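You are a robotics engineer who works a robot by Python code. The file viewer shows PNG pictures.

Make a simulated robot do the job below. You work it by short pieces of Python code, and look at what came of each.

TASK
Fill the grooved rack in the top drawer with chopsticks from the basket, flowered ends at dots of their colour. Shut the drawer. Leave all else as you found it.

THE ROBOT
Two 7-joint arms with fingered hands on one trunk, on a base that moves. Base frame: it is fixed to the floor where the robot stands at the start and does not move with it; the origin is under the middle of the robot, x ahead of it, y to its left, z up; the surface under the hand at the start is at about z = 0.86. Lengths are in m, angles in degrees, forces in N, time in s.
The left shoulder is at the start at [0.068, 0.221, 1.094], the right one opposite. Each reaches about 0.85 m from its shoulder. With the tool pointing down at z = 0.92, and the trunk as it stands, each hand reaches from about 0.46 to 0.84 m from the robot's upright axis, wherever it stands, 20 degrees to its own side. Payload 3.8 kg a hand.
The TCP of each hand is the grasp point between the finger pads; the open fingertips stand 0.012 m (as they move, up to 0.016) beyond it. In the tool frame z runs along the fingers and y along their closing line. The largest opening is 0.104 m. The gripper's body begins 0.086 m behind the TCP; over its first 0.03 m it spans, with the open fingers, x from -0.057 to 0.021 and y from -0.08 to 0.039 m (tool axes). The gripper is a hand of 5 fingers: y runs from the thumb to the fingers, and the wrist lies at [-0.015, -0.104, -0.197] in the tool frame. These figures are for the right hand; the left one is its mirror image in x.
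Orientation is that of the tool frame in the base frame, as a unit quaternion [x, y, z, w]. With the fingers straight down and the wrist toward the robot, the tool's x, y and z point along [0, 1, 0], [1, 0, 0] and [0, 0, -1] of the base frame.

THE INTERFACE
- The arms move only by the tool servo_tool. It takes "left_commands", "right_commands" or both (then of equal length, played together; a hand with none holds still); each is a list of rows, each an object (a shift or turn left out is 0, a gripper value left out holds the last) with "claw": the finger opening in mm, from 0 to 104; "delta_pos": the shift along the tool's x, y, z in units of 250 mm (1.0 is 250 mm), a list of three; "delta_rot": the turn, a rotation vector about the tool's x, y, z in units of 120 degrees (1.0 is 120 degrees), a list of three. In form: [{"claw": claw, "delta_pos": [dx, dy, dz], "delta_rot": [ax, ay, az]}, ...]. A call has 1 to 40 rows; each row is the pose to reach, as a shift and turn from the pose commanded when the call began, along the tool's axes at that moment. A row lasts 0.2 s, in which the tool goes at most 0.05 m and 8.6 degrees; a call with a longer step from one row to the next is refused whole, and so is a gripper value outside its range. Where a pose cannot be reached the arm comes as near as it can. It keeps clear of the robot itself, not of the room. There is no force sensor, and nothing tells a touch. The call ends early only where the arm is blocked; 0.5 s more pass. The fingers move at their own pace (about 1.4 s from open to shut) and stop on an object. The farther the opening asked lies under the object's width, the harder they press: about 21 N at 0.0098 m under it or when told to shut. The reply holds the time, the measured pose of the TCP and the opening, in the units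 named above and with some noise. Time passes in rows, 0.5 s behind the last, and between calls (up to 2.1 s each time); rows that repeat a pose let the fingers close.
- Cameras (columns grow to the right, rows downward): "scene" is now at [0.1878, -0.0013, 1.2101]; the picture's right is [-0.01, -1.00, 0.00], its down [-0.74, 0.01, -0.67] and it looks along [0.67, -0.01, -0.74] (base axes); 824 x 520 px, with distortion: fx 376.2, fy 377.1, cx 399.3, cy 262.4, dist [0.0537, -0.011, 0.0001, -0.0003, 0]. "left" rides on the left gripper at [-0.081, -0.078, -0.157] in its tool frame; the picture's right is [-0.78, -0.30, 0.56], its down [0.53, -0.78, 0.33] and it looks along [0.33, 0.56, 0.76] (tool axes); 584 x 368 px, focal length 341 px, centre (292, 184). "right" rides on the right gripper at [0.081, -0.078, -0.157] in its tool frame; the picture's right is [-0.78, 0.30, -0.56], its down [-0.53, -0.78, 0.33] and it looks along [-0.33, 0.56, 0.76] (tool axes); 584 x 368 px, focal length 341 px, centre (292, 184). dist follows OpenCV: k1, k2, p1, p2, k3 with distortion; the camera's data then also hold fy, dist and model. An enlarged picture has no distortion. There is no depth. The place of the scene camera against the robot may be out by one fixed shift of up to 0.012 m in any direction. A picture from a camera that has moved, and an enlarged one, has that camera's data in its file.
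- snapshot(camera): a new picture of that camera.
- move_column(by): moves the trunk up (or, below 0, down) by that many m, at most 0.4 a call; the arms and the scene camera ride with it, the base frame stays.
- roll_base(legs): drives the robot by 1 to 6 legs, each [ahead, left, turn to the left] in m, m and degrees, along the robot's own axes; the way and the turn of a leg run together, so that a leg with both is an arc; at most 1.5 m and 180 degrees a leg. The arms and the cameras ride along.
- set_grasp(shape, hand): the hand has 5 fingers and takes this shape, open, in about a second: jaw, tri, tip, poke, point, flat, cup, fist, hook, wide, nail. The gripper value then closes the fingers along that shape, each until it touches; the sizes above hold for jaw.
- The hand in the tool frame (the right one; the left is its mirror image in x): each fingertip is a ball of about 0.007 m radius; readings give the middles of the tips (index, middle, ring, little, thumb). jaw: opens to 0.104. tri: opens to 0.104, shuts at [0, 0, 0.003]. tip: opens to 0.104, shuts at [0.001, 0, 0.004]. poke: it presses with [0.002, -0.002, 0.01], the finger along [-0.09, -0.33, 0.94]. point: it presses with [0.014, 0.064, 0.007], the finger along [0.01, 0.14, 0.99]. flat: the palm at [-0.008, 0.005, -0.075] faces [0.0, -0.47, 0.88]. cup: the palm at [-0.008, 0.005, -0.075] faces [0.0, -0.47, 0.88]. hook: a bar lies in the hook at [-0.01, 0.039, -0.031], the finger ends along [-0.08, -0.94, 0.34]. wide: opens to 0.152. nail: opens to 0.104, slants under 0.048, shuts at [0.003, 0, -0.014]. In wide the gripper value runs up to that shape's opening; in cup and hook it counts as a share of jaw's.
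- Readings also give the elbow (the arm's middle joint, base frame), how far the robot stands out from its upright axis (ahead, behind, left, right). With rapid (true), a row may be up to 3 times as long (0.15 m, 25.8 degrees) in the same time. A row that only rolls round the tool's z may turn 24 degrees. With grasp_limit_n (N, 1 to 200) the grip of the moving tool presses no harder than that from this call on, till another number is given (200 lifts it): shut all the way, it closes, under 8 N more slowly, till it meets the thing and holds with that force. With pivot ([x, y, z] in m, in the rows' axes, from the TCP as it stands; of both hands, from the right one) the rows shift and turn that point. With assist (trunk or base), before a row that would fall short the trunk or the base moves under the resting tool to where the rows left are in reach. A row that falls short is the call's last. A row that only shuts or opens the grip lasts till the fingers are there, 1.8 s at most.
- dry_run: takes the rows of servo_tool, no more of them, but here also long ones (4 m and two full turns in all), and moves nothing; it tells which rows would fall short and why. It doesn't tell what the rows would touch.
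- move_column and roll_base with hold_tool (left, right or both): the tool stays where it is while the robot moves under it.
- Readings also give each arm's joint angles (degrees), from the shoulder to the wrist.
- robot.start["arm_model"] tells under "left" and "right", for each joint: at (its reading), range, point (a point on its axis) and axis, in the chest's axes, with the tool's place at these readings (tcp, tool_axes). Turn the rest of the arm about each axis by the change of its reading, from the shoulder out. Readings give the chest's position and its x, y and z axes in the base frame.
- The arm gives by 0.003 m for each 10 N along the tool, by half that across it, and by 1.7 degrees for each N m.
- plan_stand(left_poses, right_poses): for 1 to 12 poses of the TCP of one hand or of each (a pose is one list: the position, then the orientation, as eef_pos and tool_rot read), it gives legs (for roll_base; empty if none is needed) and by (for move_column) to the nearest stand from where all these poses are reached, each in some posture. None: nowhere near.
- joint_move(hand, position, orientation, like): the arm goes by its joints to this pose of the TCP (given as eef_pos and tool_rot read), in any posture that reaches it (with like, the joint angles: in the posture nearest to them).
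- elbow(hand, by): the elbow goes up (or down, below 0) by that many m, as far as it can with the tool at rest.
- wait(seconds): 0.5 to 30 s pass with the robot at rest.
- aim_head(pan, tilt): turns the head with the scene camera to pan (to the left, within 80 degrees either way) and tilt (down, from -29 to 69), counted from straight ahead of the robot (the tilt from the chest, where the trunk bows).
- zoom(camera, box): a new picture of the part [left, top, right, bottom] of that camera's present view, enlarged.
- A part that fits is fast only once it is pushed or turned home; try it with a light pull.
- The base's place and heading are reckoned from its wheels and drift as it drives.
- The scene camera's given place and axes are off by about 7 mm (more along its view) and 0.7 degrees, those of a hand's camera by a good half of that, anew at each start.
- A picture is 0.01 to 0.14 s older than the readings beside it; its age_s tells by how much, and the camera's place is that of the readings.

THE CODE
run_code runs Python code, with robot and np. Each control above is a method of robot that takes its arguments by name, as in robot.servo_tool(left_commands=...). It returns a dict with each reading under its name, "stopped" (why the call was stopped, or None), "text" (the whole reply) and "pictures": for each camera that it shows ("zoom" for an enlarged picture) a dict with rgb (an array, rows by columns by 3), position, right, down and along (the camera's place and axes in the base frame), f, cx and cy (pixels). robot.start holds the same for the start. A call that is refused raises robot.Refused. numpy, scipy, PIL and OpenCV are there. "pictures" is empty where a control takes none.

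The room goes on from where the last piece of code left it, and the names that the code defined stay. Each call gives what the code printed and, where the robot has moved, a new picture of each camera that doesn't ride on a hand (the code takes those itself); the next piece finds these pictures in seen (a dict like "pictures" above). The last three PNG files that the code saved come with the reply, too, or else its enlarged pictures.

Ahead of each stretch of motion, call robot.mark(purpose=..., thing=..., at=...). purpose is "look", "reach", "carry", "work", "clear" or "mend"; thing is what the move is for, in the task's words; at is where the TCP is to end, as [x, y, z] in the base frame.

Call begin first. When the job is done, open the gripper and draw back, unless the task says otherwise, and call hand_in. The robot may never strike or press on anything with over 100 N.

Request:
begin()

```text
The code runs in /workdir/runs/start0.
clock: 0.0
left_eef_pos: [0.3163, 0.3832, 0.7952]
left_tool_rot: [0.708, 0.707, -0.001, 0.0]
left_finger_gap: 0.1038
left_shape: jaw
left_fingertips: [[-0.0059, 0.0582, 0.0036], [0.0113, 0.0588, 0.0039], [0.0282, 0.0594, -0.0004], [0.0424, 0.0576, -0.0189], [0.0001, -0.0591, 0.0017]]
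left_joint angles: [-28.7, 19.8, 44.8, 143.8, 49.4, -77.8, -7.0]
left_elbow: [-0.0889, 0.34, 0.8757]
right_eef_pos: [0.4883, 0.0888, 0.9039]
right_tool_rot: [0.708, 0.707, 0.0, 0.0]
right_finger_gap: 0.1036
right_shape: jaw
right_fingertips: [[0.0063, 0.057, 0.0027], [-0.0111, 0.0592, 0.0043], [-0.0282, 0.0585, 0.0], [-0.0432, 0.0568, -0.0188], [-0.0002, -0.0594, 0.0019]]
right_joint angles: [88.3, 10.7, -77.1, 103.1, -138.5, 100.1, -98.0]
right_elbow: [0.3521, -0.2484, 1.0321]
trunk travel left (down, up): [-0.177, 0.279]
robot x, y, heading: [0.0001, -0.0029, 0.1]
stands out: [0.565, 0.316, 0.447, 0.304]
chest position: [0.0292, 0.0007, 1.1018]
chest axes: [[0.9793, 0.0, -0.2026], [0.0, 1.0, -0.0001], [0.2026, 0.0001, 0.9793]]
head pan, tilt: [-0.8, 36.1]
at 0 s; pictures: scene
```

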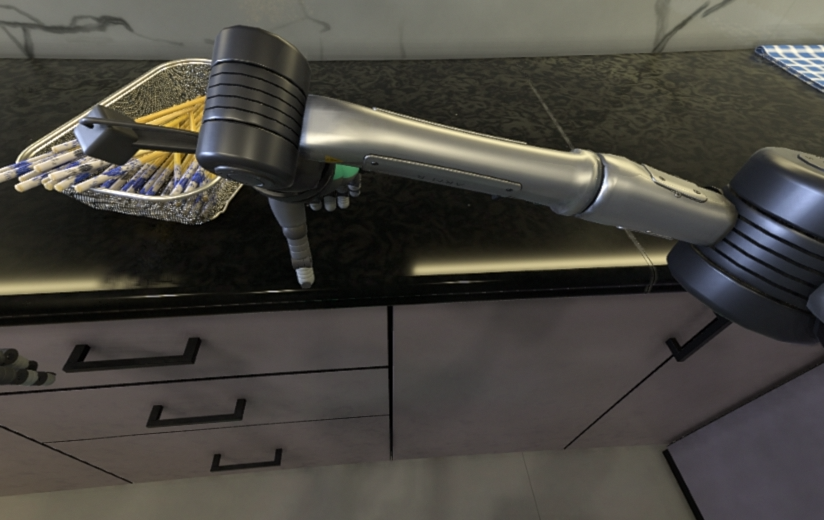

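```python
import numpy as np, json
from PIL import Image
s=robot.start
for k,v in s.items():
    if k not in('pictures','text'): print(k, v)
for c,p in s['pictures'].items():
    print(c,{k:(v if k!='rgb' else v.shape) for k,v in p.items()})
for c in ('left','right'):
    r=robot.snapshot(camera=c)
    p=r['pictures'][c]
    print(c,{k:(v if k!='rgb' else v.shape) for k,v in p.items()})
    Image.fromarray(p['rgb']).save(f'{c}.png')
r=robot.zoom(camera='scene',box=[0,40,280,240])
Image.fromarray(r['pictures']['zoom']['rgb']).save('z.png')
print({k:(v if k!='rgb' else v.shape) for k,v in r['pictures']['zoom'].items()})
```

```text
stopped None
clock 0.0
left_eef_pos [0.3163, 0.3832, 0.7952]
left_tool_rot [0.708, 0.707, -0.001, 0.0]
left_finger_gap 0.1038
left_shape jaw
left_fingertips [[-0.0059, 0.0582, 0.0036], [0.0113, 0.0588, 0.0039], [0.0282, 0.0594, -0.0004], [0.0424, 0.0576, -0.0189], [0.0001, -0.0591, 0.0017]]
left_joint angles [-28.7, 19.8, 44.8, 143.8, 49.4, -77.8, -7.0]
left_elbow [-0.0889, 0.34, 0.8757]
right_eef_pos [0.4883, 0.0888, 0.9039]
right_tool_rot [0.708, 0.707, 0.0, 0.0]
right_finger_gap 0.1036
right_shape jaw
right_fingertips [[0.0063, 0.057, 0.0027], [-0.0111, 0.0592, 0.0043], [-0.0282, 0.0585, 0.0], [-0.0432, 0.0568, -0.0188], [-0.0002, -0.0594, 0.0019]]
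right_joint angles [88.3, 10.7, -77.1, 103.1, -138.5, 100.1, -98.0]
right_elbow [0.3521, -0.2484, 1.0321]
trunk travel left (down, up) [-0.177, 0.279]
robot x, y, heading [0.0001, -0.0029, 0.1]
stands out [0.565, 0.316, 0.447, 0.304]
chest position [0.0292, 0.0007, 1.1018]
chest axes [[0.9793, 0.0, -0.2026], [0.0, 1.0, -0.0001], [0.2026, 0.0001, 0.9793]]
head pan, tilt [-0.8, 36.1]
arm_model {'left': {'at': [-28.69, 19.77, 44.79, 143.81, 49.36, -77.84, -6.98], 'range': [[-66.0, 170.0], [-23.0, 147.0], [-147.0, 147.0], [2.0, 144.0], [-164.0, 164.0], [-115.0, 115.0], [-172.0, 172.0]], 'point': [[0.0397, 0.152, 0.0002], [0.0397, 0.221, 0.0002], [0.0002, 0.2506, -0.0721], [-0.0703, 0.3394, -0.2447], [0.0233, 0.3736, -0.2005], [0.2016, 0.4, -0.0692], [0.2429, 0.3998, -0.1055]], 'axis': [[0.0, -1.0, -0.0001], [0.8774, 0.0001, -0.4798], [0.4515, -0.3384, 0.8256], [0.503, -0.6677, -0.5487], [-0.7996, -0.1184, -0.5888], [0.0786, -0.9926, 0.0929], [-0.7505, 0.0024, 0.6608]], 'slides': [False, False, False, False, False, False, False], 'tcp': [0.3437, 0.3844, -0.2413], 'tool_axes': [[0.0017, 1.0, -0.0017], [0.9794, -0.0013, 0.2017], [0.2017, -0.0021, -0.9794]]}, 'right': {'at': [88.27, 10.66, -77.14, 103.09, -138.46, 100.05, -97.99], 'range': [[-66.0, 170.0], [-23.0, 147.0], [-147.0, 147.0], [2.0, 144.0], [-164.0, 164.0], [-115.0, 115.0], [-172.0, 172.0]], 'point': [[0.0397, -0.1522, 0.0002], [0.0397, -0.2212, 0.0002], [0.1258, -0.2374, -0.0024], [0.3321, -0.2469, -0.002], [0.3574, -0.1435, 0.0215], [0.3484, 0.074, 0.0702], [0.3897, 0.074, 0.0339]], 'axis': [[0.0, -1.0, -0.0001], [-0.03, 0.0001, -0.9995], [0.9823, -0.185, -0.0295], [-0.0119, -0.2188, 0.9757], [-0.0405, 0.9751, 0.2182], [-0.6537, 0.1393, -0.7438], [0.7511, -0.0001, -0.6601]], 'slides': [False, False, False, False, False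, False, False], 'tcp': [0.4906, 0.089, -0.1018], 'tool_axes': [[0.0003, 1.0, 0.0002], [0.9793, -0.0003, 0.2026], [0.2026, 0.0001, -0.9793]]}}
scene {'position': array([ 0.1878, -0.0013,  1.2101]), 'right': array([-0.0136, -0.9999,  0.0029]), 'down': array([-0.7412,  0.0081, -0.6713]), 'along': array([ 0.6712, -0.0113, -0.7412]), 'f': 376.2, 'cx': 399.3, 'cy': 262.4, 'fy': 377.1, 'dist': array([ 0.0537, -0.011 ,  0.0001, -0.0003,  0.    ]), 'model': 'radial', 'age_s': 0.028, 'rgb': (520, 824, 3)}
right {'position': array([0.4113, 0.1709, 1.0603]), 'right': array([ 0.2957, -0.777 ,  0.5558]), 'down': array([-0.7775, -0.5338, -0.3325]), 'along': array([ 0.555 , -0.3337, -0.7619]), 'f': 340.9, 'cx': 292.0, 'cy': 184.0, 'age_s': 0.039, 'rgb': (368, 584, 3)}
left {'position': array([0.2387, 0.3059, 0.952 ]), 'right': array([-0.2982, -0.7768, -0.5547]), 'down': array([-0.776 ,  0.5357, -0.3331]), 'along': array([ 0.5559,  0.3311, -0.7625]), 'f': 340.9, 'cx': 292.0, 'cy': 184.0, 'age_s': 0.037, 'rgb': (368, 584, 3)}
left {'position': array([0.2387, 0.3059, 0.952 ]), 'right': array([-0.2982, -0.7768, -0.5547]), 'down': array([-0.776 ,  0.5357, -0.3331]), 'along': array([ 0.5559,  0.3311, -0.7625]), 'f': 340.9, 'cx': 292.0, 'cy': 184.0, 'age_s': 0.037, 'rgb': (368, 584, 3)}
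right {'position': array([0.4113, 0.1709, 1.0603]), 'right': array([ 0.2957, -0.777 ,  0.5558]), 'down': array([-0.7775, -0.5338, -0.3325]), 'along': array([ 0.555 , -0.3337, -0.7619]), 'f': 340.9, 'cx': 292.0, 'cy': 184.0, 'age_s': 0.039, 'rgb': (368, 584, 3)}
{'position': array([ 0.1878, -0.0013,  1.2101]), 'right': array([-0.0136, -0.9999,  0.0029]), 'down': array([-0.7412,  0.0081, -0.6713]), 'along': array([ 0.6712, -0.0113, -0.7412]), 'f': 994.0, 'cx': 1071.2, 'cy': 574.0, 'age_s': 0.028, 'rgb': (517, 824, 3)}
at 0 s; pictures: left.png, right.png, z.png
```

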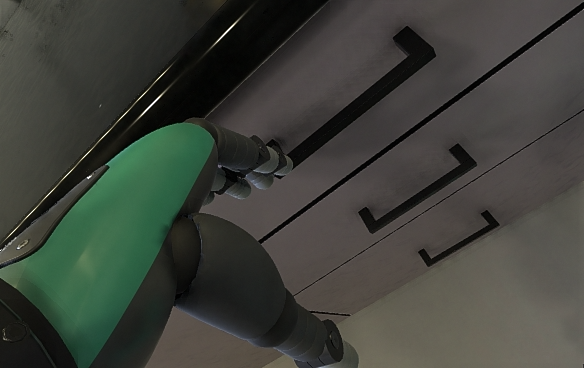

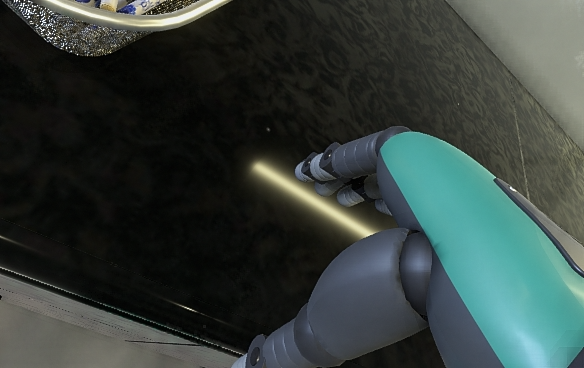

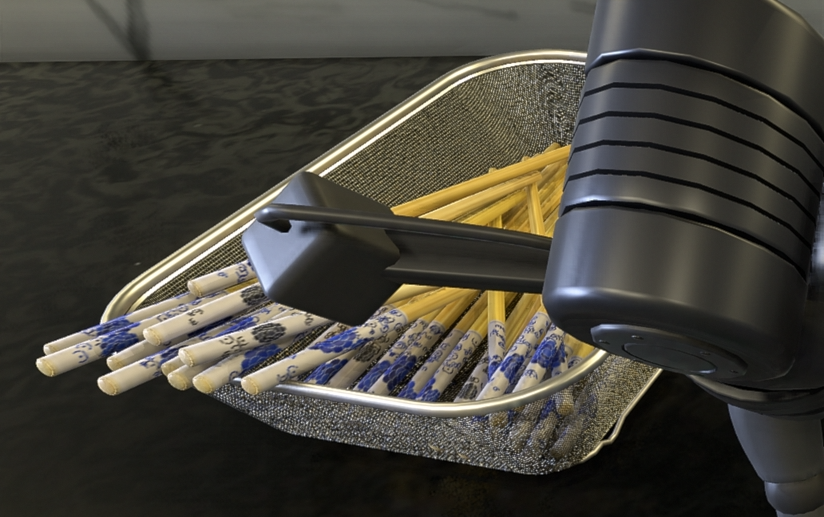

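```python
import time, cv2
from scipy.spatial.transform import Rotation as Rot
def ray(p,u,v):
    f=p['f']; fy=p.get('fy',f)
    if p.get('dist') is not None:
        K=np.array([[f,0,p['cx']],[0,fy,p['cy']],[0,0,1.]])
        x,y=cv2.undistortPoints(np.array([[[u,v]]],float),K,np.array(p['dist'],float))[0,0]
    else:
        x=(u-p['cx'])/f; y=(v-p['cy'])/fy
    d=x*np.array(p['right'])+y*np.array(p['down'])+np.array(p['along'])
    return np.array(p['position'],float), d/np.linalg.norm(d)
def proj(p,X):
    X=np.atleast_2d(X)-np.array(p['position'])
    c=np.c_[X@np.array(p['right']),X@np.array(p['down']),X@np.array(p['along'])]
    x=c[:,0]/c[:,2]; y=c[:,1]/c[:,2]
    if p.get('dist') is not None:
        k1,k2,p1,p2,k3=p['dist']; r2=x*x+y*y; g=1+k1*r2+k2*r2*r2+k3*r2**3
        x,y=x*g+2*p1*x*y+p2*(r2+2*x*x), y*g+p1*(r2+2*y*y)+2*p2*x*y
    return np.c_[p['f']*x+p['cx'],p.get('fy',p['f'])*y+p['cy']]
def onplane(p,u,v,val,ax=2):
    o,d=ray(p,u,v); return o+d*(val-o[ax])/d[ax]
def tri(*obs):
    A=np.zeros((3,3));b=np.zeros(3);rs=[]
    for p,u,v in obs:
        o,d=ray(p,u,v);M=np.eye(3)-np.outer(d,d);A+=M;b+=M@o;rs.append((o,M))
    X=np.linalg.solve(A,b)
    return X,[round(float(np.linalg.norm(M@(X-o))),4) for o,M in rs]
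def snap(c,name=None,scale=1):
    p=robot.snapshot(camera=c)['pictures'][c]
    if name:
        im=Image.fromarray(p['rgb'])
        if scale!=1: im=im.resize((int(im.width*scale),int(im.height*scale)),Image.LANCZOS)
        im.save(name)
    return p
def zoom(c,box,name=None,gamma=1):
    p=robot.zoom(camera=c,box=[int(b) for b in box])['pictures']['zoom']
    if name:
        a=p['rgb']
        if gamma!=1: a=(255*(a/255.)**gamma).astype(np.uint8)
        Image.fromarray(a).save(name)
    return p
np.set_printoptions(precision=4,suppress=True)
zs=zoom('scene',[40,310,240,436],'a.png',0.6)
zl=zoom('left',[250,10,510,200],'b.png',0.6)
S0=snap('scene'); L0=snap('left'); R0=snap('right')
Image.fromarray((255*(S0['rgb']/255.)**0.6).astype(np.uint8)).resize((1648,1040),Image.LANCZOS).save('c.png')
```

```text
at 0 s; pictures: a.png, b.png, c.png
```

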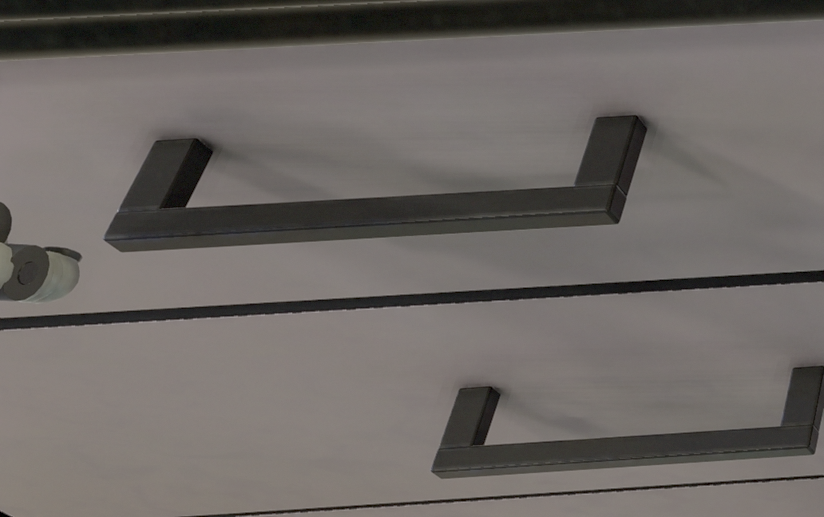

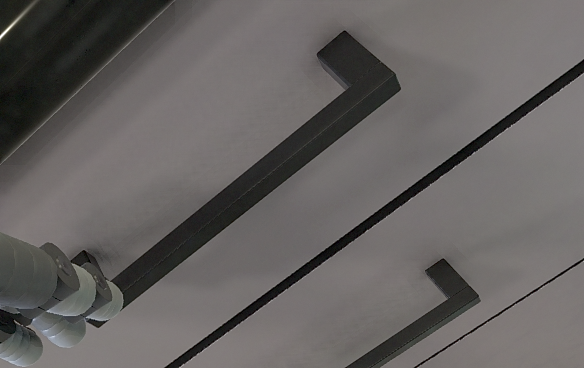

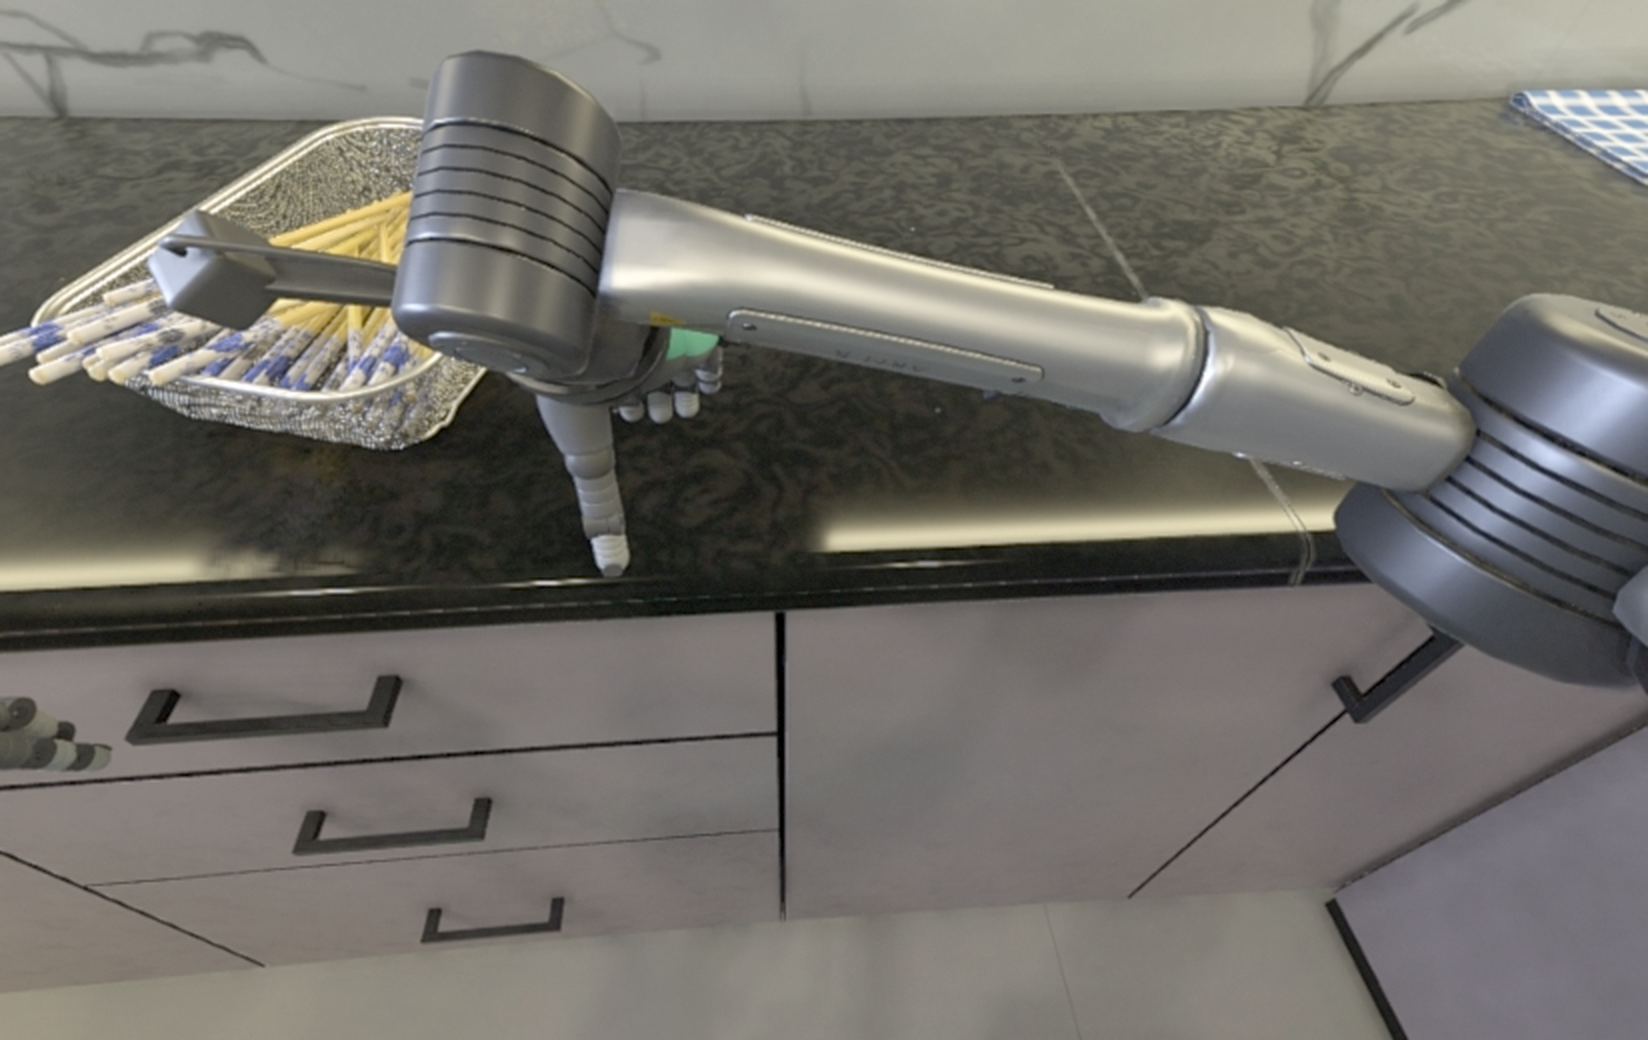

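```python
print(tri((zs,637,116),(zl,345,30)))
print(tri((zs,597,117),(zl,318,55)))
print(tri((zs,612,210),(zl,394,73)))
print(tri((zs,619,222),(zl,401,89)))
print(tri((zs,120,251),(zl,98,327)))
print(tri((zs,195,139),(zl,84,250)))
print('2nd',tri((zs,810,446),(zl,478,295)))
# floor line
for uv in [(264,966),(783,919),(1130,897),(0,992),(1335,890)]:
    print(uv,onplane(S0,uv[0]/2,uv[1]/2,0.1),onplane(S0,uv[0]/2,uv[1]/2,0.0))
for uv in [(0,600),(780,560),(1300,535),(700,122),(1300,103),(100,116)]:
    print('counter',uv,onplane(S0,uv[0]/2,uv[1]/2,0.86))
```

```text
(array([0.4581, 0.2621, 0.7505]), [0.0095, 0.0095])
(array([0.4578, 0.2752, 0.7496]), [0.01, 0.01])
(array([0.4242, 0.2596, 0.7506]), [0.0088, 0.0088])
(array([0.423 , 0.2599, 0.7434]), [0.0095, 0.0095])
(array([0.4169, 0.4142, 0.7398]), [0.0103, 0.0103])
(array([0.4542, 0.4054, 0.7456]), [0.0103, 0.0103])
2nd (array([0.421 , 0.2593, 0.5508]), [0.0102, 0.0102])
(264, 966) [0.447  0.6702 0.1   ] [ 0.4704  0.7307 -0.    ]
(783, 919) [0.4831 0.0122 0.1   ] [0.5097 0.0134 0.    ]
(1130, 897) [ 0.5078 -0.4592  0.1   ] [ 0.5367 -0.5004  0.    ]
(0, 992) [0.4306 0.974  0.1   ] [0.4525 1.0619 0.    ]
(1335, 890) [ 0.5185 -0.7369  0.1   ] [ 0.5482 -0.8032  0.    ]
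counter (0, 600) [0.4539 0.4341 0.86  ]
counter (780, 560) [0.4764 0.0049 0.86  ]
counter (1300, 535) [ 0.4931 -0.3121  0.86  ]
counter (700, 122) [1.1464 0.101  0.86  ]
counter (1300, 103) [ 1.1798 -0.618   0.86  ]
counter (100, 116) [1.1331 0.7712 0.86  ]
at 0 s; pictures: none, as the robot has not moved
```

```python
from PIL import ImageDraw
def pose(r,h):
    return np.array(r[h+'_eef_pos'],float), Rot.from_quat(r[h+'_tool_rot'])
def tips(r,h):
    p,R=pose(r,h); return p+R.apply(np.array(r[h+'_fingertips']))
def draw(p,pts,name,gamma=0.7,rad=0.007,scale=1,col=(255,0,0)):
    im=Image.fromarray((255*(p['rgb']/255.)**gamma).astype(np.uint8))
    if scale!=1: im=im.resize((int(im.width*scale),int(im.height*scale)),Image.LANCZOS)
    d=ImageDraw.Draw(im)
    for X in np.atleast_2d(pts):
        z=(X-p['position'])@p['along']
        if z<=0: continue
        u,v=proj(p,X)[0]*scale; rr=max(2,rad*p['f']/z*scale)
        d.ellipse([u-rr,v-rr,u+rr,v+rr],outline=col)
    im.save(name)
z1=zoom('scene',[260,180,400,300]); draw(z1,tips(s,'right'),'a.png',0.6)
z2=zoom('scene',[0,320,120,400]); draw(z2,tips(s,'left'),'b.png',0.5)
a=Image.new('RGB',(1168,736))
zz=zoom('left',[180,100,400,368]); draw(zz,tips(s,'left'),'t1.png',0.6)
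zz2=zoom('right',[200,100,420,368]); draw(zz2,tips(s,'right'),'t2.png',0.6)
def side(names,out):
    ims=[Image.open(n) for n in names]
    a=Image.new('RGB',(sum(i.width for i in ims),max(i.height for i in ims)));x=0
    for i in ims: a.paste(i,(x,0));x+=i.width
    a.save(out)
side(['t1.png','t2.png'],'c.png')
import os
for n in ('a.png','b.png','c.png'): Image.open(n).save(n)
print(proj(z1,tips(s,'right')),proj(z2,tips(s,'left')))
```

```text
[[354.2953 157.1776]
 [416.5498 156.022 ]
 [474.0588 145.8628]
 [520.5789  97.6609]
 [315.6179 475.8739]] [[ 366.0451  476.8367]
 [ 269.2662  475.3267]
 [ 155.4447  462.506 ]
 [ -17.4289  426.4321]
 [-170.9732 1276.0378]]
at 0 s; pictures: a.png, b.png, c.png
```

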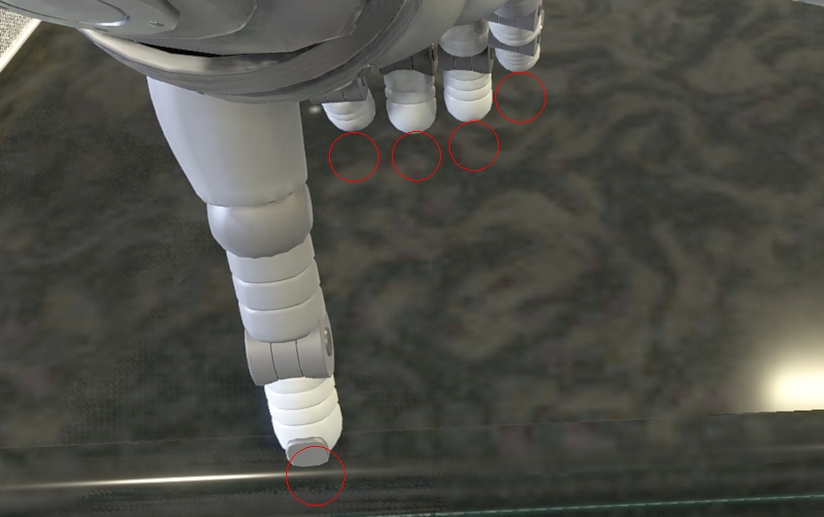

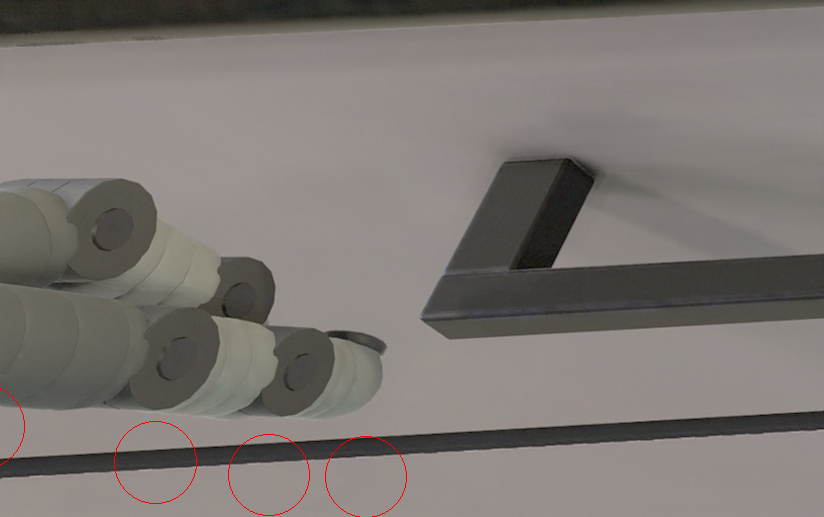

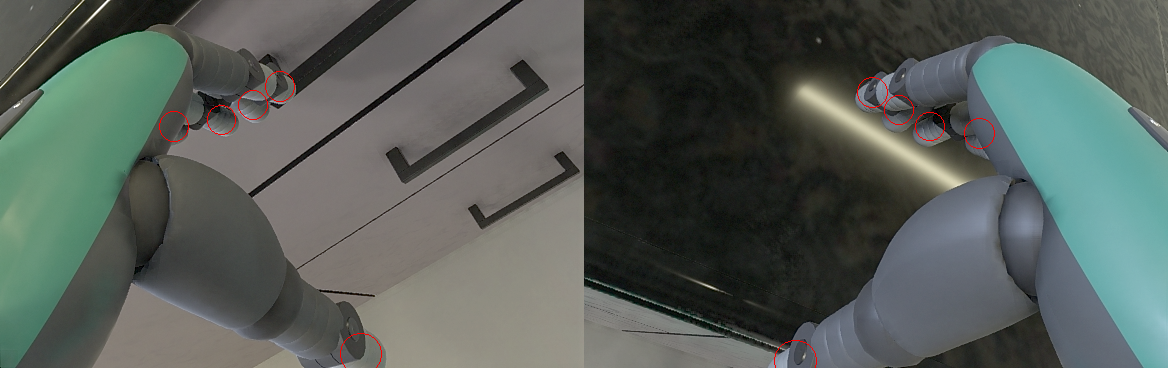

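```python
from scipy.optimize import least_squares
CAL={'scene':np.zeros(6),'left':np.zeros(6),'right':np.zeros(6)}
def corr(p,c):
    # c: shift (3) and small turn (3), both in the camera's own axes
    B=np.c_[p['right'],p['down'],p['along']]
    U,_,Vt=np.linalg.svd(B);B=U@Vt
    q=dict(p); q['position']=np.array(p['position'])+B@c[:3]
    B2=B@Rot.from_rotvec(c[3:6]).as_matrix()
    q['right'],q['down'],q['along']=B2.T
    return q
TR=tips(s,'right');TL=tips(s,'left')
known=[(z1,TR[0],(349,106)),(z1,TR[1],(411,107)),(z1,TR[2],(468,97)),(z1,TR[3],(517,49)),(z1,TR[4],(307,433)),(z2,TL[0],(343,378))]
pairs=[((637,116),(345,30)),((597,117),(318,55)),((612,210),(394,73)),((619,222),(401,89)),((120,251),(98,327)),((195,139),(84,250)),((810,446),(478,295))]
def res(x):
    r=[]
    for p,X,uv in known:
        q=corr(p,x[:6]); o,d=ray(q,*uv); e=(X-o)-d*((X-o)@d); r+=list(e/0.0012)
    Xs=[]
    for a,b in pairs:
        qa=corr(zs,x[:6]);qb=corr(zl,x[6:])
        X,_=tri((qa,*a),(qb,*b));Xs.append(X)
        o,d=ray(qa,*a); e=(X-o)-d*((X-o)@d); r+=list(e/0.0006)
    r+=[(Xs[0][2]-Xs[5][2])/0.001,(Xs[3][2]-Xs[4][2])/0.001,(Xs[0][2]-Xs[2][2])/0.001]
    r+=list(x[:3]/0.008)+list(x[3:6]/0.008)+list(x[6:9]/0.0025)+list(x[9:]/0.004)
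    res.Xs=np.array(Xs)
    return np.array(r)
sol=least_squares(res,np.zeros(12),x_scale=0.01,diff_step=None)
print(sol.x,sol.cost);res(sol.x);print(res.Xs)
CAL['scene']=sol.x[:6]
Sc=corr(S0,CAL['scene'])
print(Sc['position'])
for uv in [(264,966),(783,919),(1130,897),(0,992),(1335,890)]:
    print(uv,onplane(Sc,uv[0]/2,uv[1]/2,0.1))
for uv in [(0,600),(780,560),(1300,535),(700,122),(1300,103),(100,116),(400,448),(160,408)]:
    print('counter',uv,onplane(Sc,uv[0]/2,uv[1]/2,0.86))
for uv in [(35,375),(158,378),(110,298),(410,200)]:
    print('stick',uv,onplane(Sc,uv[0]/2,uv[1]/2,0.95),onplane(Sc,uv[0]/2,uv[1]/2,0.90))
```

```text
[-0.0001  0.0056  0.002  -0.0145  0.0039 -0.0124 -0.0022 -0.0001 -0.0008
 -0.0002 -0.002  -0.0014] 7.434343184151434
[[0.4518 0.2608 0.747 ]
 [0.4515 0.2739 0.7461]
 [0.4193 0.2583 0.7457]
 [0.4184 0.2586 0.7379]
 [0.4085 0.4105 0.7382]
 [0.443  0.3999 0.747 ]
 [0.4195 0.2586 0.5331]]
[ 0.1849 -0.0012  1.2049]
(264, 966) [0.42 0.65 0.1 ]
(783, 919) [0.4615 0.0019 0.1   ]
(1130, 897) [ 0.4904 -0.4673  0.1   ]
(0, 992) [0.4013 0.9468 0.1   ]
(1335, 890) [ 0.5036 -0.7457  0.1   ]
counter (0, 600) [0.433  0.4153 0.86  ]
counter (780, 560) [0.4608 0.0029 0.86  ]
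counter (1300, 535) [ 0.4818 -0.3084  0.86  ]
counter (700, 122) [1.0843 0.0975 0.86  ]
counter (1300, 103) [ 1.1397 -0.593   0.86  ]
counter (100, 116) [1.0506 0.716  0.86  ]
counter (400, 448) [0.5534 0.2516 0.86  ]
counter (160, 408) [0.5898 0.4184 0.86  ]
stick (35, 375) [0.5082 0.3813 0.95  ] [0.5717 0.4563 0.9   ]
stick (158, 378) [0.5075 0.3221 0.95  ] [0.5708 0.3855 0.9   ]
stick (110, 298) [0.5788 0.3851 0.95  ] [0.6561 0.4608 0.9   ]
stick (410, 200) [0.7061 0.2603 0.95  ] [0.8083 0.3116 0.9   ]
at 0 s; pictures: none, as the robot has not moved
```

```python
from scipy.spatial.transform import Slerp
st=dict(s)
CMD={h:pose(s,h) for h in('left','right')}
def upd(r,reset=False):
    for k,v in r.items():
        if k not in('pictures',): st[k]=v
    if reset:
        for h in('left','right'): CMD[h]=pose(st,h)
    return r
def Rz(a): return Rot.from_euler('z',a,degrees=True)
def Ry(a): return Rot.from_euler('y',a,degrees=True)
def Rx(a): return Rot.from_euler('x',a,degrees=True)
DOWN=Rot.from_matrix(np.array([[0,1,0],[1,0,0],[0,0,-1.]]).T)
def ori(yaw,fwd=0,roll=0):
    # fingers down, tilted forward by fwd, then turned by yaw
    return Rz(yaw)*Rx(roll)*Ry(-fwd)*DOWN
def mkrows(h,poses,start=None):
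    p0,R0_=start or CMD[h]; rows=[]
    for p,R,c in poses:
        row={'delta_pos':[float(v) for v in R0_.inv().apply(np.array(p)-p0)/0.25],'delta_rot':[float(v) for v in np.degrees((R0_.inv()*R).as_rotvec())/120]}
        if c is not None: row['claw']=float(c)
        rows.append(row)
    return rows
def dry(h,poses):
    r=robot.dry_run(**{h+'_commands':mkrows(h,poses)}); return r['text']
AM=s['arm_model']
def fk(h,q):
    m=AM[h];T=np.eye(4);pts=[]
    for i in range(7):
        pts.append(T[:3,:3]@np.array(m['point'][i])+T[:3,3])
        a=np.array(m['axis'][i]);a=a/np.linalg.norm(a);p=np.array(m['point'][i])
        R=Rot.from_rotvec(a*np.radians(q[i]-m['at'][i])).as_matrix()
        Ti=np.eye(4);Ti[:3,:3]=R;Ti[:3,3]=p-R@p;T=T@Ti
    return T[:3,:3]@np.array(m['tcp'])+T[:3,3], T[:3,:3]@np.array(m['tool_axes']).T, np.array(pts)
def chest(r=None):
    r=r or st; return np.array(r['chest position']),np.array(r['chest axes']).T
c0,C0=chest()
for h in('left','right'):
    p,R,pts=fk(h,s[h+'_joint angles']);print(c0+C0@p,(C0@R).T.round(3).tolist(),'\n',c0+pts@C0.T)
YAW=3.5
n=Rz(YAW).apply([1,0,0]); lat=Rz(YAW).apply([0,1,0])
for ly in (0.15,0.235,0.33):
  for fw in (45,30):
    P=[([0.45,ly+0.03,0.78],ori(0,fw),40),([0.62,ly,0.742],ori(0,fw),40)]+[([x,ly,0.742],ori(0,fw),0) for x in (0.55,0.5,0.45,0.4,0.35,0.3,0.25)]
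    print(ly,fw,dry('left',P))
```

```text
[0.317  0.3851 0.7959] [[0.002, 1.0, -0.002], [1.0, -0.002, -0.0], [-0.0, -0.002, -1.0]] 
 [[ 0.0681  0.1527  1.0939]
 [ 0.0681  0.2217  1.0939]
 [ 0.0148  0.2513  1.0311]
 [-0.0892  0.3402  0.8765]
 [ 0.0114  0.3744  0.9008]
 [ 0.2126  0.4008  0.9932]
 [ 0.2458  0.4005  0.9493]]
[0.4895 0.0892 0.9032] [[0.002, 1.0, -0.0], [1.0, -0.001, 0.001], [0.001, -0.0, -1.0]] 
 [[ 0.0681 -0.1515  1.094 ]
 [ 0.0681 -0.2205  1.094 ]
 [ 0.1519 -0.2368  1.074 ]
 [ 0.354  -0.2464  1.0328]
 [ 0.3836 -0.143   1.0507]
 [ 0.3848  0.0744  1.1003]
 [ 0.4179  0.0744  1.0564]]
0.15 45 left hand would fall short: row 1, 2 (row 1: joint 4 at its end (1 is at the shoulder); short by 0.24 m and 45.0 degrees; another posture of the arm reaches the last pose; with assist the robot looks for a place from which the rows are in reach)
left fingertips at the last pose, as now bent (base frame): [[0.293, 0.145, 0.782], [0.295, 0.162, 0.782], [0.293, 0.179, 0.785], [0.277, 0.194, 0.797], [0.21, 0.151, 0.7]]
0.15 30 left hand would fall short: row 1, 2, 8, 9 (row 1: joint 4 at its end (1 is at the shoulder); short by 0.239 m and 30.0 degrees; the last pose is in reach with the trunk moved by 0.05 m; with assist the robot looks for a place from which the rows are in reach)
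left fingertips at the last pose, as now bent (base frame): [[0.302, 0.145, 0.769], [0.303, 0.162, 0.769], [0.302, 0.179, 0.773], [0.29, 0.194, 0.788], [0.2, 0.151, 0.712]]
0.235 45 left hand would fall short: row 1 (row 1: joint 4 at its end (1 is at the shoulder); short by 0.169 m and 43.0 degrees; another posture of the arm reaches the last pose; with assist the robot looks for a place from which the rows are in reach)
left fingertips at the last pose, as now bent (base frame): [[0.293, 0.23, 0.782], [0.295, 0.247, 0.782], [0.293, 0.264, 0.785], [0.277, 0.279, 0.797], [0.21, 0.236, 0.7]]
0.235 30 left hand would fall short: row 1, 8, 9 (row 1: joint 4 at its end (1 is at the shoulder); short by 0.168 m and 29.0 degrees; the last pose is in reach with the trunk moved by 0.05 m; with assist the robot looks for a place from which the rows are in reach)
left fingertips at the last pose, as now bent (base frame): [[0.302, 0.23, 0.769], [0.303, 0.247, 0.769], [0.302, 0.264, 0.773], [0.29, 0.279, 0.788], [0.2, 0.236, 0.712]]
0.33 45 every row is in reach
left fingertips at the last pose, as now bent (base frame): [[0.293, 0.325, 0.782], [0.295, 0.342, 0.782], [0.293, 0.359, 0.785], [0.277, 0.374, 0.796], [0.21, 0.331, 0.7]]
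0.33 30 every row is in reach
left fingertips at the last pose, as now bent (base frame): [[0.302, 0.325, 0.769], [0.303, 0.342, 0.769], [0.302, 0.359, 0.773], [0.29, 0.374, 0.788], [0.2, 0.331, 0.712]]
at 0 s; pictures: scene
```

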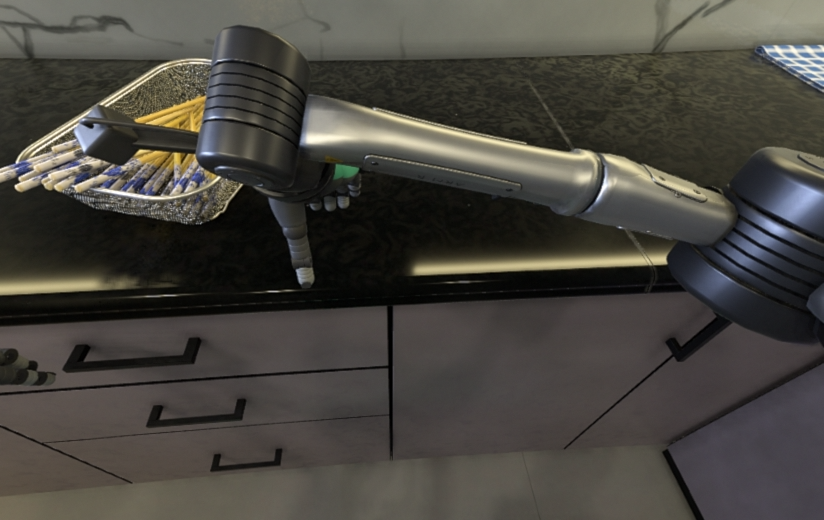

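```python
robot.mark(purpose='reach',thing='top drawer handle',at=[0.42,0.335,0.742])
r=upd(robot.roll_base(legs=[[-0.2,0.125,3.4]]),True)
print(r['text'])
def sp(c='scene',name=None,scale=1,gamma=0.7):
    p=snap(c)
    if name:
        im=Image.fromarray((255*(p['rgb']/255.)**gamma).astype(np.uint8))
        if scale!=1: im=im.resize((int(im.width*scale),int(im.height*scale)),Image.LANCZOS)
        im.save(name)
    return p
S1=sp('scene');L1=sp('left','a.png',1.5);R1=sp('right','b.png',1.5)
```

```text
clock: 2.1
left_eef_pos: [0.0865, 0.5236, 0.7955]
left_tool_rot: [0.684, 0.729, -0.001, 0.0]
left_finger_gap: 0.1038
left_shape: jaw
left_fingertips: [[-0.0059, 0.0582, 0.0036], [0.0113, 0.0588, 0.0039], [0.0282, 0.0594, -0.0004], [0.0424, 0.0576, -0.0189], [0.0001, -0.0591, 0.0017]]
left_joint angles: [-28.7, 19.8, 44.7, 143.8, 49.3, -77.8, -7.0]
left_elbow: [-0.3153, 0.4549, 0.8757]
right_eef_pos: [0.2787, 0.2395, 0.9019]
right_tool_rot: [0.684, 0.729, 0.0, -0.001]
right_finger_gap: 0.1036
right_shape: jaw
right_fingertips: [[0.0063, 0.057, 0.0027], [-0.0111, 0.0592, 0.0043], [-0.0282, 0.0585, 0.0], [-0.0432, 0.0568, -0.0188], [-0.0002, -0.0594, 0.0019]]
right_joint angles: [88.3, 10.7, -77.1, 103.1, -138.4, 100.1, -98.0]
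right_elbow: [0.1652, -0.1027, 1.0304]
trunk travel left (down, up): [-0.177, 0.279]
robot x, y, heading: [-0.2078, 0.1177, 3.7]
stands out: [0.566, 0.379, 0.447, 0.362]
chest position: [-0.1755, 0.121, 1.1021]
chest axes: [[0.977, 0.0624, -0.204], [-0.0635, 0.998, 0.0009], [0.2036, 0.0121, 0.979]]
head pan, tilt: [-0.8, 36.2]
at 2 s; pictures: scene, a.png, b.png
```

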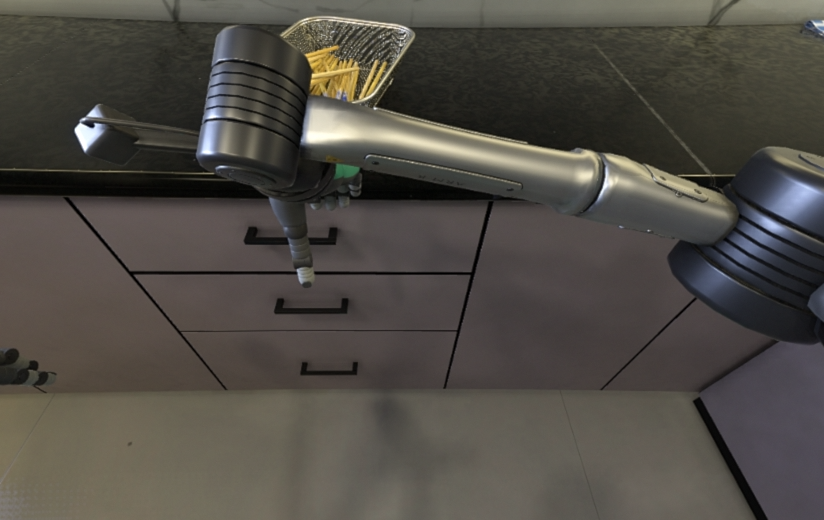

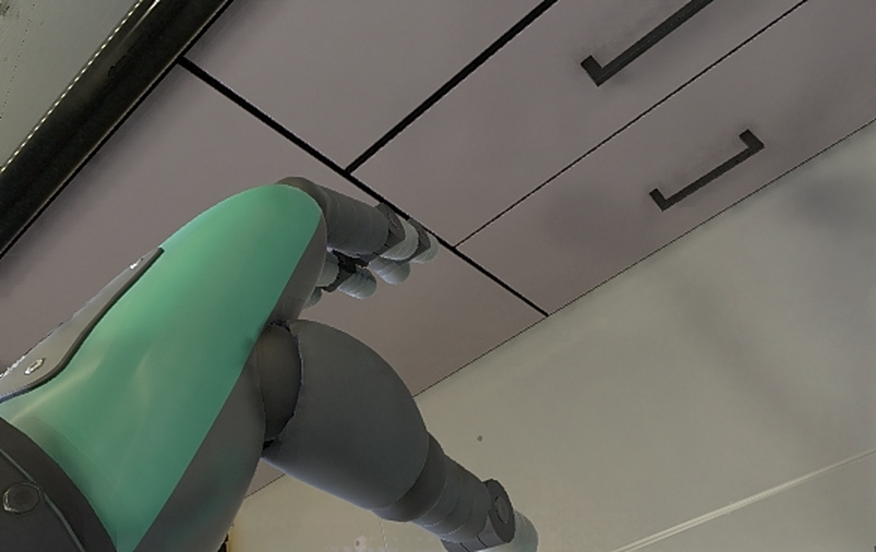

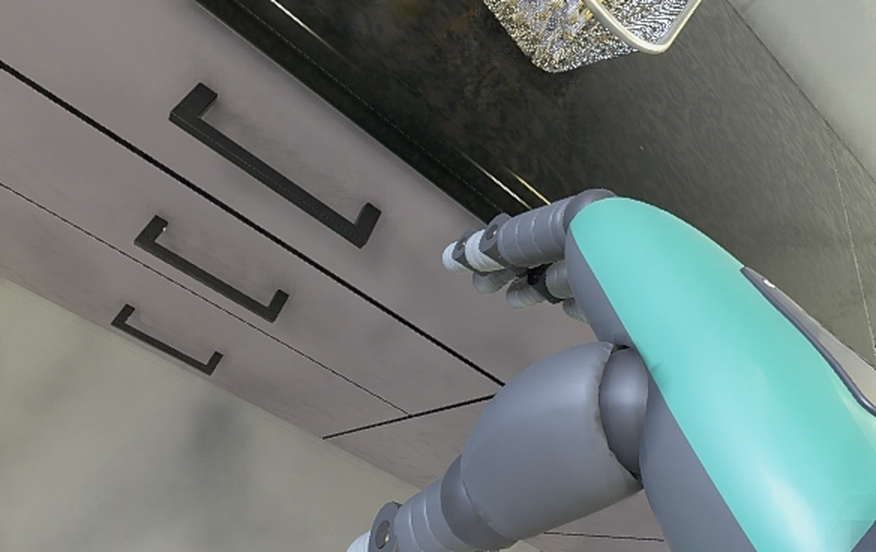

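```python
s1=dict(st)
zs1=zoom('scene',[230,215,370,325],'a.png',0.55)
zr1=zoom('right',[80,40,280,220],'b.png',0.55)
zl1=zoom('left',[370,0,530,150],'c.png',0.55)
Hpts=res.Xs.copy()
print(proj(corr(zs1,CAL['scene']),Hpts));print(proj(zr1,Hpts));print(proj(zl1,Hpts))
print(zs1['rgb'].shape,zr1['rgb'].shape,zl1['rgb'].shape)
```

```text
[[577.6832  65.4513]
 [542.6278  66.0797]
 [569.7715 131.2453]
 [571.0603 147.9742]
 [146.9451 146.1198]
 [198.872   63.6262]
 [624.6662 461.5419]]
[[442.257  199.9299]
 [423.1516 186.7354]
 [420.6053 242.9647]
 [413.3212 249.1672]
 [153.7293  75.4701]
 [219.2079  41.6574]
 [299.6804 347.8186]]
[[ 281.2145 -499.5095]
 [ 250.3031 -466.8579]
 [ 331.4969 -483.2306]
 [ 335.3749 -457.5119]
 [   3.7902 -144.9776]
 [  -9.4678 -213.607 ]
 [ 392.7042  -35.5191]]
(517, 824, 3) (368, 584, 3) (368, 584, 3)
at 2 s; pictures: a.png, b.png, c.png
```

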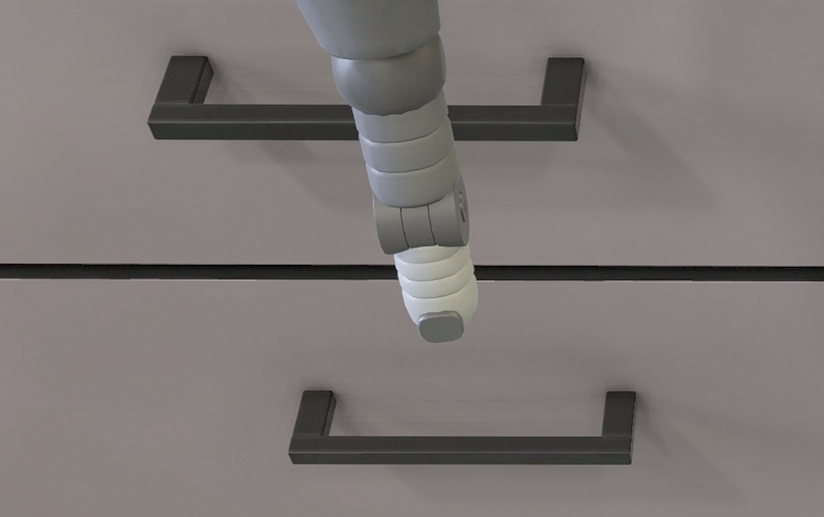

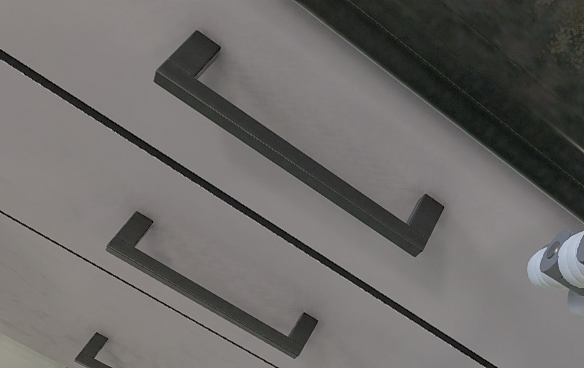

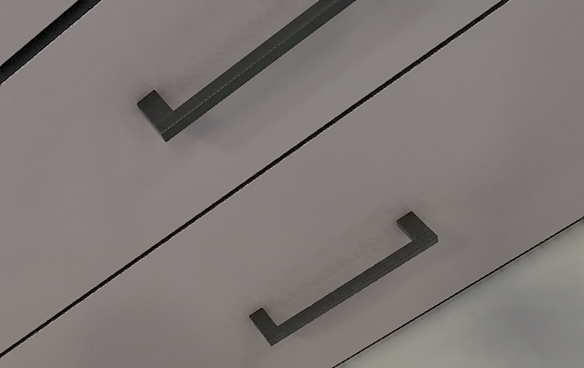

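```python
OBS=[] # (cam, stand, pic, name, u, v, sigma_px)
def add(cam,stand,pic,d,sg=1.5):
    pp={k:v for k,v in pic.items() if k!='rgb'}
    for nme,uv in d.items(): OBS.append((cam,stand,pp,nme,uv[0],uv[1],sg))
add('scene',0,zs,dict(h1RTo=(637,116),h1RTi=(597,117),h1RFt=(612,210),h1RFb=(619,222),h1LFb=(120,251),h1LFt=(105,238),h1LTi=(195,139),h1LTo=(156,141),h2RFt=(810,446),h2LFb=(440,477),h2LTo=(460,388),h2LTi=(492,387)),2)
add('left',0,zl,dict(h1RTo=(345,30),h1RTi=(318,55),h1RFt=(394,73),h1RFb=(401,89),h1LFb=(98,327),h1LTi=(84,250),h2RFt=(478,295),h2RTo=(443,258)))
add('scene',1,zs1,dict(h1RTo=(584,58),h1RTi=(548,58),h1RFt=(576,122),h1RFb=(577,140),h1LFb=(154,138),h1LFt=(148,121),h1LTi=(207,56),h1LTo=(171,56),h2RTo=(635,392),h2RFb=(631,464),h2LFb=(293,463),h2LTo=(304,391),h2LTi=(333,391),h2RFt=(631,453)),2)
add('right',1,zr1,dict(h1RTo=(444,207),h1RTi=(425,193),h1RFt=(424,249),h1RFb=(417,256),h1LFb=(154,81),h1LFt=(157,69),h1LTi=(221,47),h1LTo=(197,30),h2RTo=(318,320),h2RFb=(295,358),h2LFb=(106,249),h2LTo=(137,211),h2LTi=(153,220)))
add('left',1,zl1,dict(h2LFb=(166,141),h2LTo=(137,104),h2LTi=(154,90)))
KNOWN=[('scene',{k:v for k,v in p.items() if k!='rgb'},X,uv,0.0012) for p,X,uv in known]
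T1=tips(s1,'right'); KNOWN.append(('scene',{k:v for k,v in zs1.items() if k!='rgb'},T1[4],(439,298),0.0015))
CAMS=['scene','left','right']
def standT(p,t):
    q=dict(p);R=Rot.from_rotvec([0,0,t[2]])
    q['position']=R.apply(p['position'])+[t[0],t[1],0]
    for k in('right','down','along'): q[k]=R.apply(p[k])
    return q
EXTRA=[]
def BA(verbose=True):
    names=sorted({o[3] for o in OBS}); 
    names=[nm for nm in names if sum(o[3]==nm for o in OBS)>=2]
    X0=[tri(*[(corr(o[2],CAL[o[0]]),o[4],o[5]) for o in OBS if o[3]==nm])[0] for nm in names]
    idx={nm:i for i,nm in enumerate(names)}
    groups={}
    for o in OBS:
        if o[3] in idx: groups.setdefault(id(o[2]),[]).append(o)
    G=list(groups.values())
    def f(x):
        cal={c:x[6*i:6*i+6] for i,c in enumerate(CAMS)}; t=x[18:21]
        dp=x[21:21+6*len(G)].reshape(-1,6); X=x[21+6*len(G):].reshape(-1,3); r=[]
        for g,d in zip(G,dp):
            q=corr(g[0][2],cal[g[0][0]]+d)
            if g[0][1]==0: q=standT(q,t)
            uv=proj(q,X[[idx[o[3]] for o in g]])
            r+=list(((uv-np.array([[o[4],o[5]] for o in g]))/g[0][6]).ravel())
            r+=list(d[:3]/0.0004)+list(d[3:]/0.001)
        for c,p,Xk,uv,sg in KNOWN:
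            o,d=ray(corr(p,cal[c]),*uv); r+=list(((Xk-o)-d*((Xk-o)@d))/sg)
        P={nm:X[i] for nm,i in idx.items()}
        for a,b in [('h1RTo','h1LTo'),('h1RFb','h1LFb'),('h1RTo','h1RFt'),('h1LTo','h1LFt'),('h2RFb','h2LFb')]: r.append((P[a][2]-P[b][2])/0.0005)
        for a,b in [('h1RFb','h2RFb'),('h1LFb','h2LFb'),('h1LTo','h2LTo')]: r+=list((P[a][:2]-P[b][:2])/0.0007)
        for e in EXTRA: r+=list(e(P))
        r+=list(cal['scene'][:3]/0.008)+list(cal['scene'][3:]/0.008)
        for c in('left','right'): r+=list(cal[c][:3]/0.0025)+list(cal[c][3:]/0.0045)
        r+=list(t/[0.005,0.005,0.005])
        return np.array(r)
    x0=np.r_[CAL['scene'],CAL['left'],CAL['right'],np.zeros(3+6*len(G)),np.ravel(X0)]
    so=least_squares(f,x0,x_scale=0.01,loss='soft_l1',f_scale=2)
    for i,c in enumerate(CAMS): CAL[c]=so.x[6*i:6*i+6]
    X=so.x[21+6*len(G):].reshape(-1,3)
    cov=np.linalg.pinv(so.jac.T@so.jac); sd=np.sqrt(np.diag(cov))
    if verbose:
        print('cost',so.cost,'n',len(so.fun),'stand',so.x[18:21])
        for i,c in enumerate(CAMS): print(c,CAL[c],'sd',sd[6*i:6*i+6])
    return {nm:X[i] for nm,i in idx.items()}
PT=BA()
for k,v in PT.items(): print(k,v)

def path(h,wps,v=0.04,w=7.5,start=None,claw0=None):
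    """polyline through waypoints (p,R,claw) with rounded corners, eased; returns list of poses"""
    p0,R0_=start or CMD[h]
    c0_=claw0 if claw0 is not None else CLAW[h]
    P=[np.array(p0)]+[np.array(x[0],float) for x in wps]; Rs=[R0_]+[x[1] for x in wps]
    C=[c0_]
    for x in wps: C.append(C[-1] if x[2] is None else x[2])
    T=[0]
    for i in range(len(wps)):
        vv=wps[i][3] if len(wps[i])>3 else v
        T.append(T[-1]+max(np.linalg.norm(P[i+1]-P[i])/vv,np.degrees((Rs[i].inv()*Rs[i+1]).magnitude())/w,1e-3))
    N=max(1,int(np.ceil(T[-1]-1e-6))); ts=np.linspace(0,T[-1],N+1)[1:]
    sl=Slerp(T,Rot.concatenate(Rs)); P=np.array(P)
    return [(np.array([np.interp(t,T,P[:,k]) for k in range(3)]),sl(min(t,T[-1])),float(np.interp(t,T,C))) for t in ts]
CLAW={'left':104,'right':104}
def go(left=None,right=None,**kw):
    L={'left':left,'right':right};L={h:list(v) for h,v in L.items() if v}
    N=max(len(v) for v in L.values())
    for h in L: L[h]+= [L[h][-1]]*(N-len(L[h]))
    r=robot.servo_tool(**{h+'_commands':mkrows(h,v) for h,v in L.items()},**kw); upd(r)
    for h,v in L.items():
        if r['stopped'] or np.linalg.norm(np.array(r[h+'_eef_pos'])-v[-1][0])>0.012: CMD[h]=pose(r,h); print('!! reset cmd',h)
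        else: CMD[h]=(np.array(v[-1][0]),v[-1][1])
        if v[-1][2] is not None: CLAW[h]=v[-1][2]
        p,R=pose(r,h)
        print(h,'at',p,'err',p-v[-1][0],'rot err',np.degrees((R*v[-1][1].inv()).as_rotvec()).round(2),'gap',r[h+'_finger_gap'],'q',r[h+'_joint angles'],'elbow',r[h+'_elbow'])
    print('t',r['clock'],'stopped',r['stopped'])
    if r['stopped']: print(r['text'])
    return r
bar=(PT['h1RFb']+PT['h1RFt']+PT['h1LFb']+PT['h1LFt'])/4
d=PT['h1LFb']-PT['h1RFb']; YAW=np.degrees(np.arctan2(-d[0],d[1])); print('yaw',YAW,'bar front',bar)
```

```text
cost 13.223003235130534 n 183 stand [ 0.0017 -0.0014 -0.0004]
scene [ 0.0003  0.0045  0.0017 -0.0177  0.003  -0.0111] sd [0.0016 0.0016 0.002  0.0031 0.0034 0.0026]
left [-0.002  -0.0015 -0.0033 -0.0027 -0.0011  0.0001] sd [0.0015 0.0018 0.0022 0.0034 0.0033 0.0032]
right [-0.0002 -0.0017  0.003   0.0034  0.0053  0.0001] sd [0.0015 0.0017 0.0018 0.0035 0.003  0.0032]
h1LFb [0.4079 0.4065 0.7423]
h1LFt [0.4087 0.4069 0.7501]
h1LTi [0.4418 0.3955 0.7513]
h1LTo [0.4419 0.4089 0.7502]
h1RFb [0.4173 0.2556 0.7423]
h1RFt [0.4184 0.2554 0.7501]
h1RTi [0.4504 0.2709 0.7499]
h1RTo [0.4511 0.2579 0.7502]
h2LFb [0.4079 0.4065 0.5328]
h2LTi [0.4428 0.396  0.5401]
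h2LTo [0.4419 0.4088 0.5402]
h2RFb [0.417  0.2557 0.5327]
h2RFt [0.418  0.2556 0.5394]
h2RTo [0.4509 0.2583 0.5401]
yaw 3.569601587573291 bar front [0.4131 0.3311 0.7462]
at 2 s; pictures: none, as the robot has not moved
```

```python
YAW=3.55; n=Rz(YAW).apply([1,0,0]); lat=Rz(YAW).apply([0,1,0]); UP=np.array([0,0,1.])
barc=bar+0.0055*n
Rh=ori(YAW,55); zt=Rh.apply([0,0,1])
G=barc-0.006*lat
pl=path('left',[([0.19,0.50,0.80],ori(YAW,15),80,0.045),(G-0.07*zt,Rh,34,0.045),(G-0.025*zt,Rh,28,0.025),(G,Rh,27,0.013)])
pr=path('right',[([0.22,-0.22,0.88],ori(YAW,10),104,0.045)])
print(len(pl),len(pr))
pull=[(G-d*n,Rh,0) for d in np.arange(0.04,0.37,0.04)]
print(dry('left',pl+pull)); print(dry('right',pr))
```

```text
12 11
every row is in reach
left fingertips at the last pose, as now bent (base frame): [[0.096, 0.299, 0.792], [0.096, 0.316, 0.792], [0.092, 0.333, 0.796], [0.074, 0.347, 0.804], [0.027, 0.301, 0.697]]
right hand would fall short: row 7, 8, 9, 10, 11 (row 7: joint 4 at its end (1 is at the shoulder); short by 0.03 m and 1.0 degrees; another posture of the arm reaches the last pose; with assist the robot looks for a place from which the rows are in reach)
right fingertips at the last pose, as now bent (base frame): [[0.276, -0.211, 0.889], [0.278, -0.227, 0.888], [0.278, -0.245, 0.892], [0.274, -0.26, 0.91], [0.161, -0.224, 0.869]]
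at 2 s; pictures: scene
```

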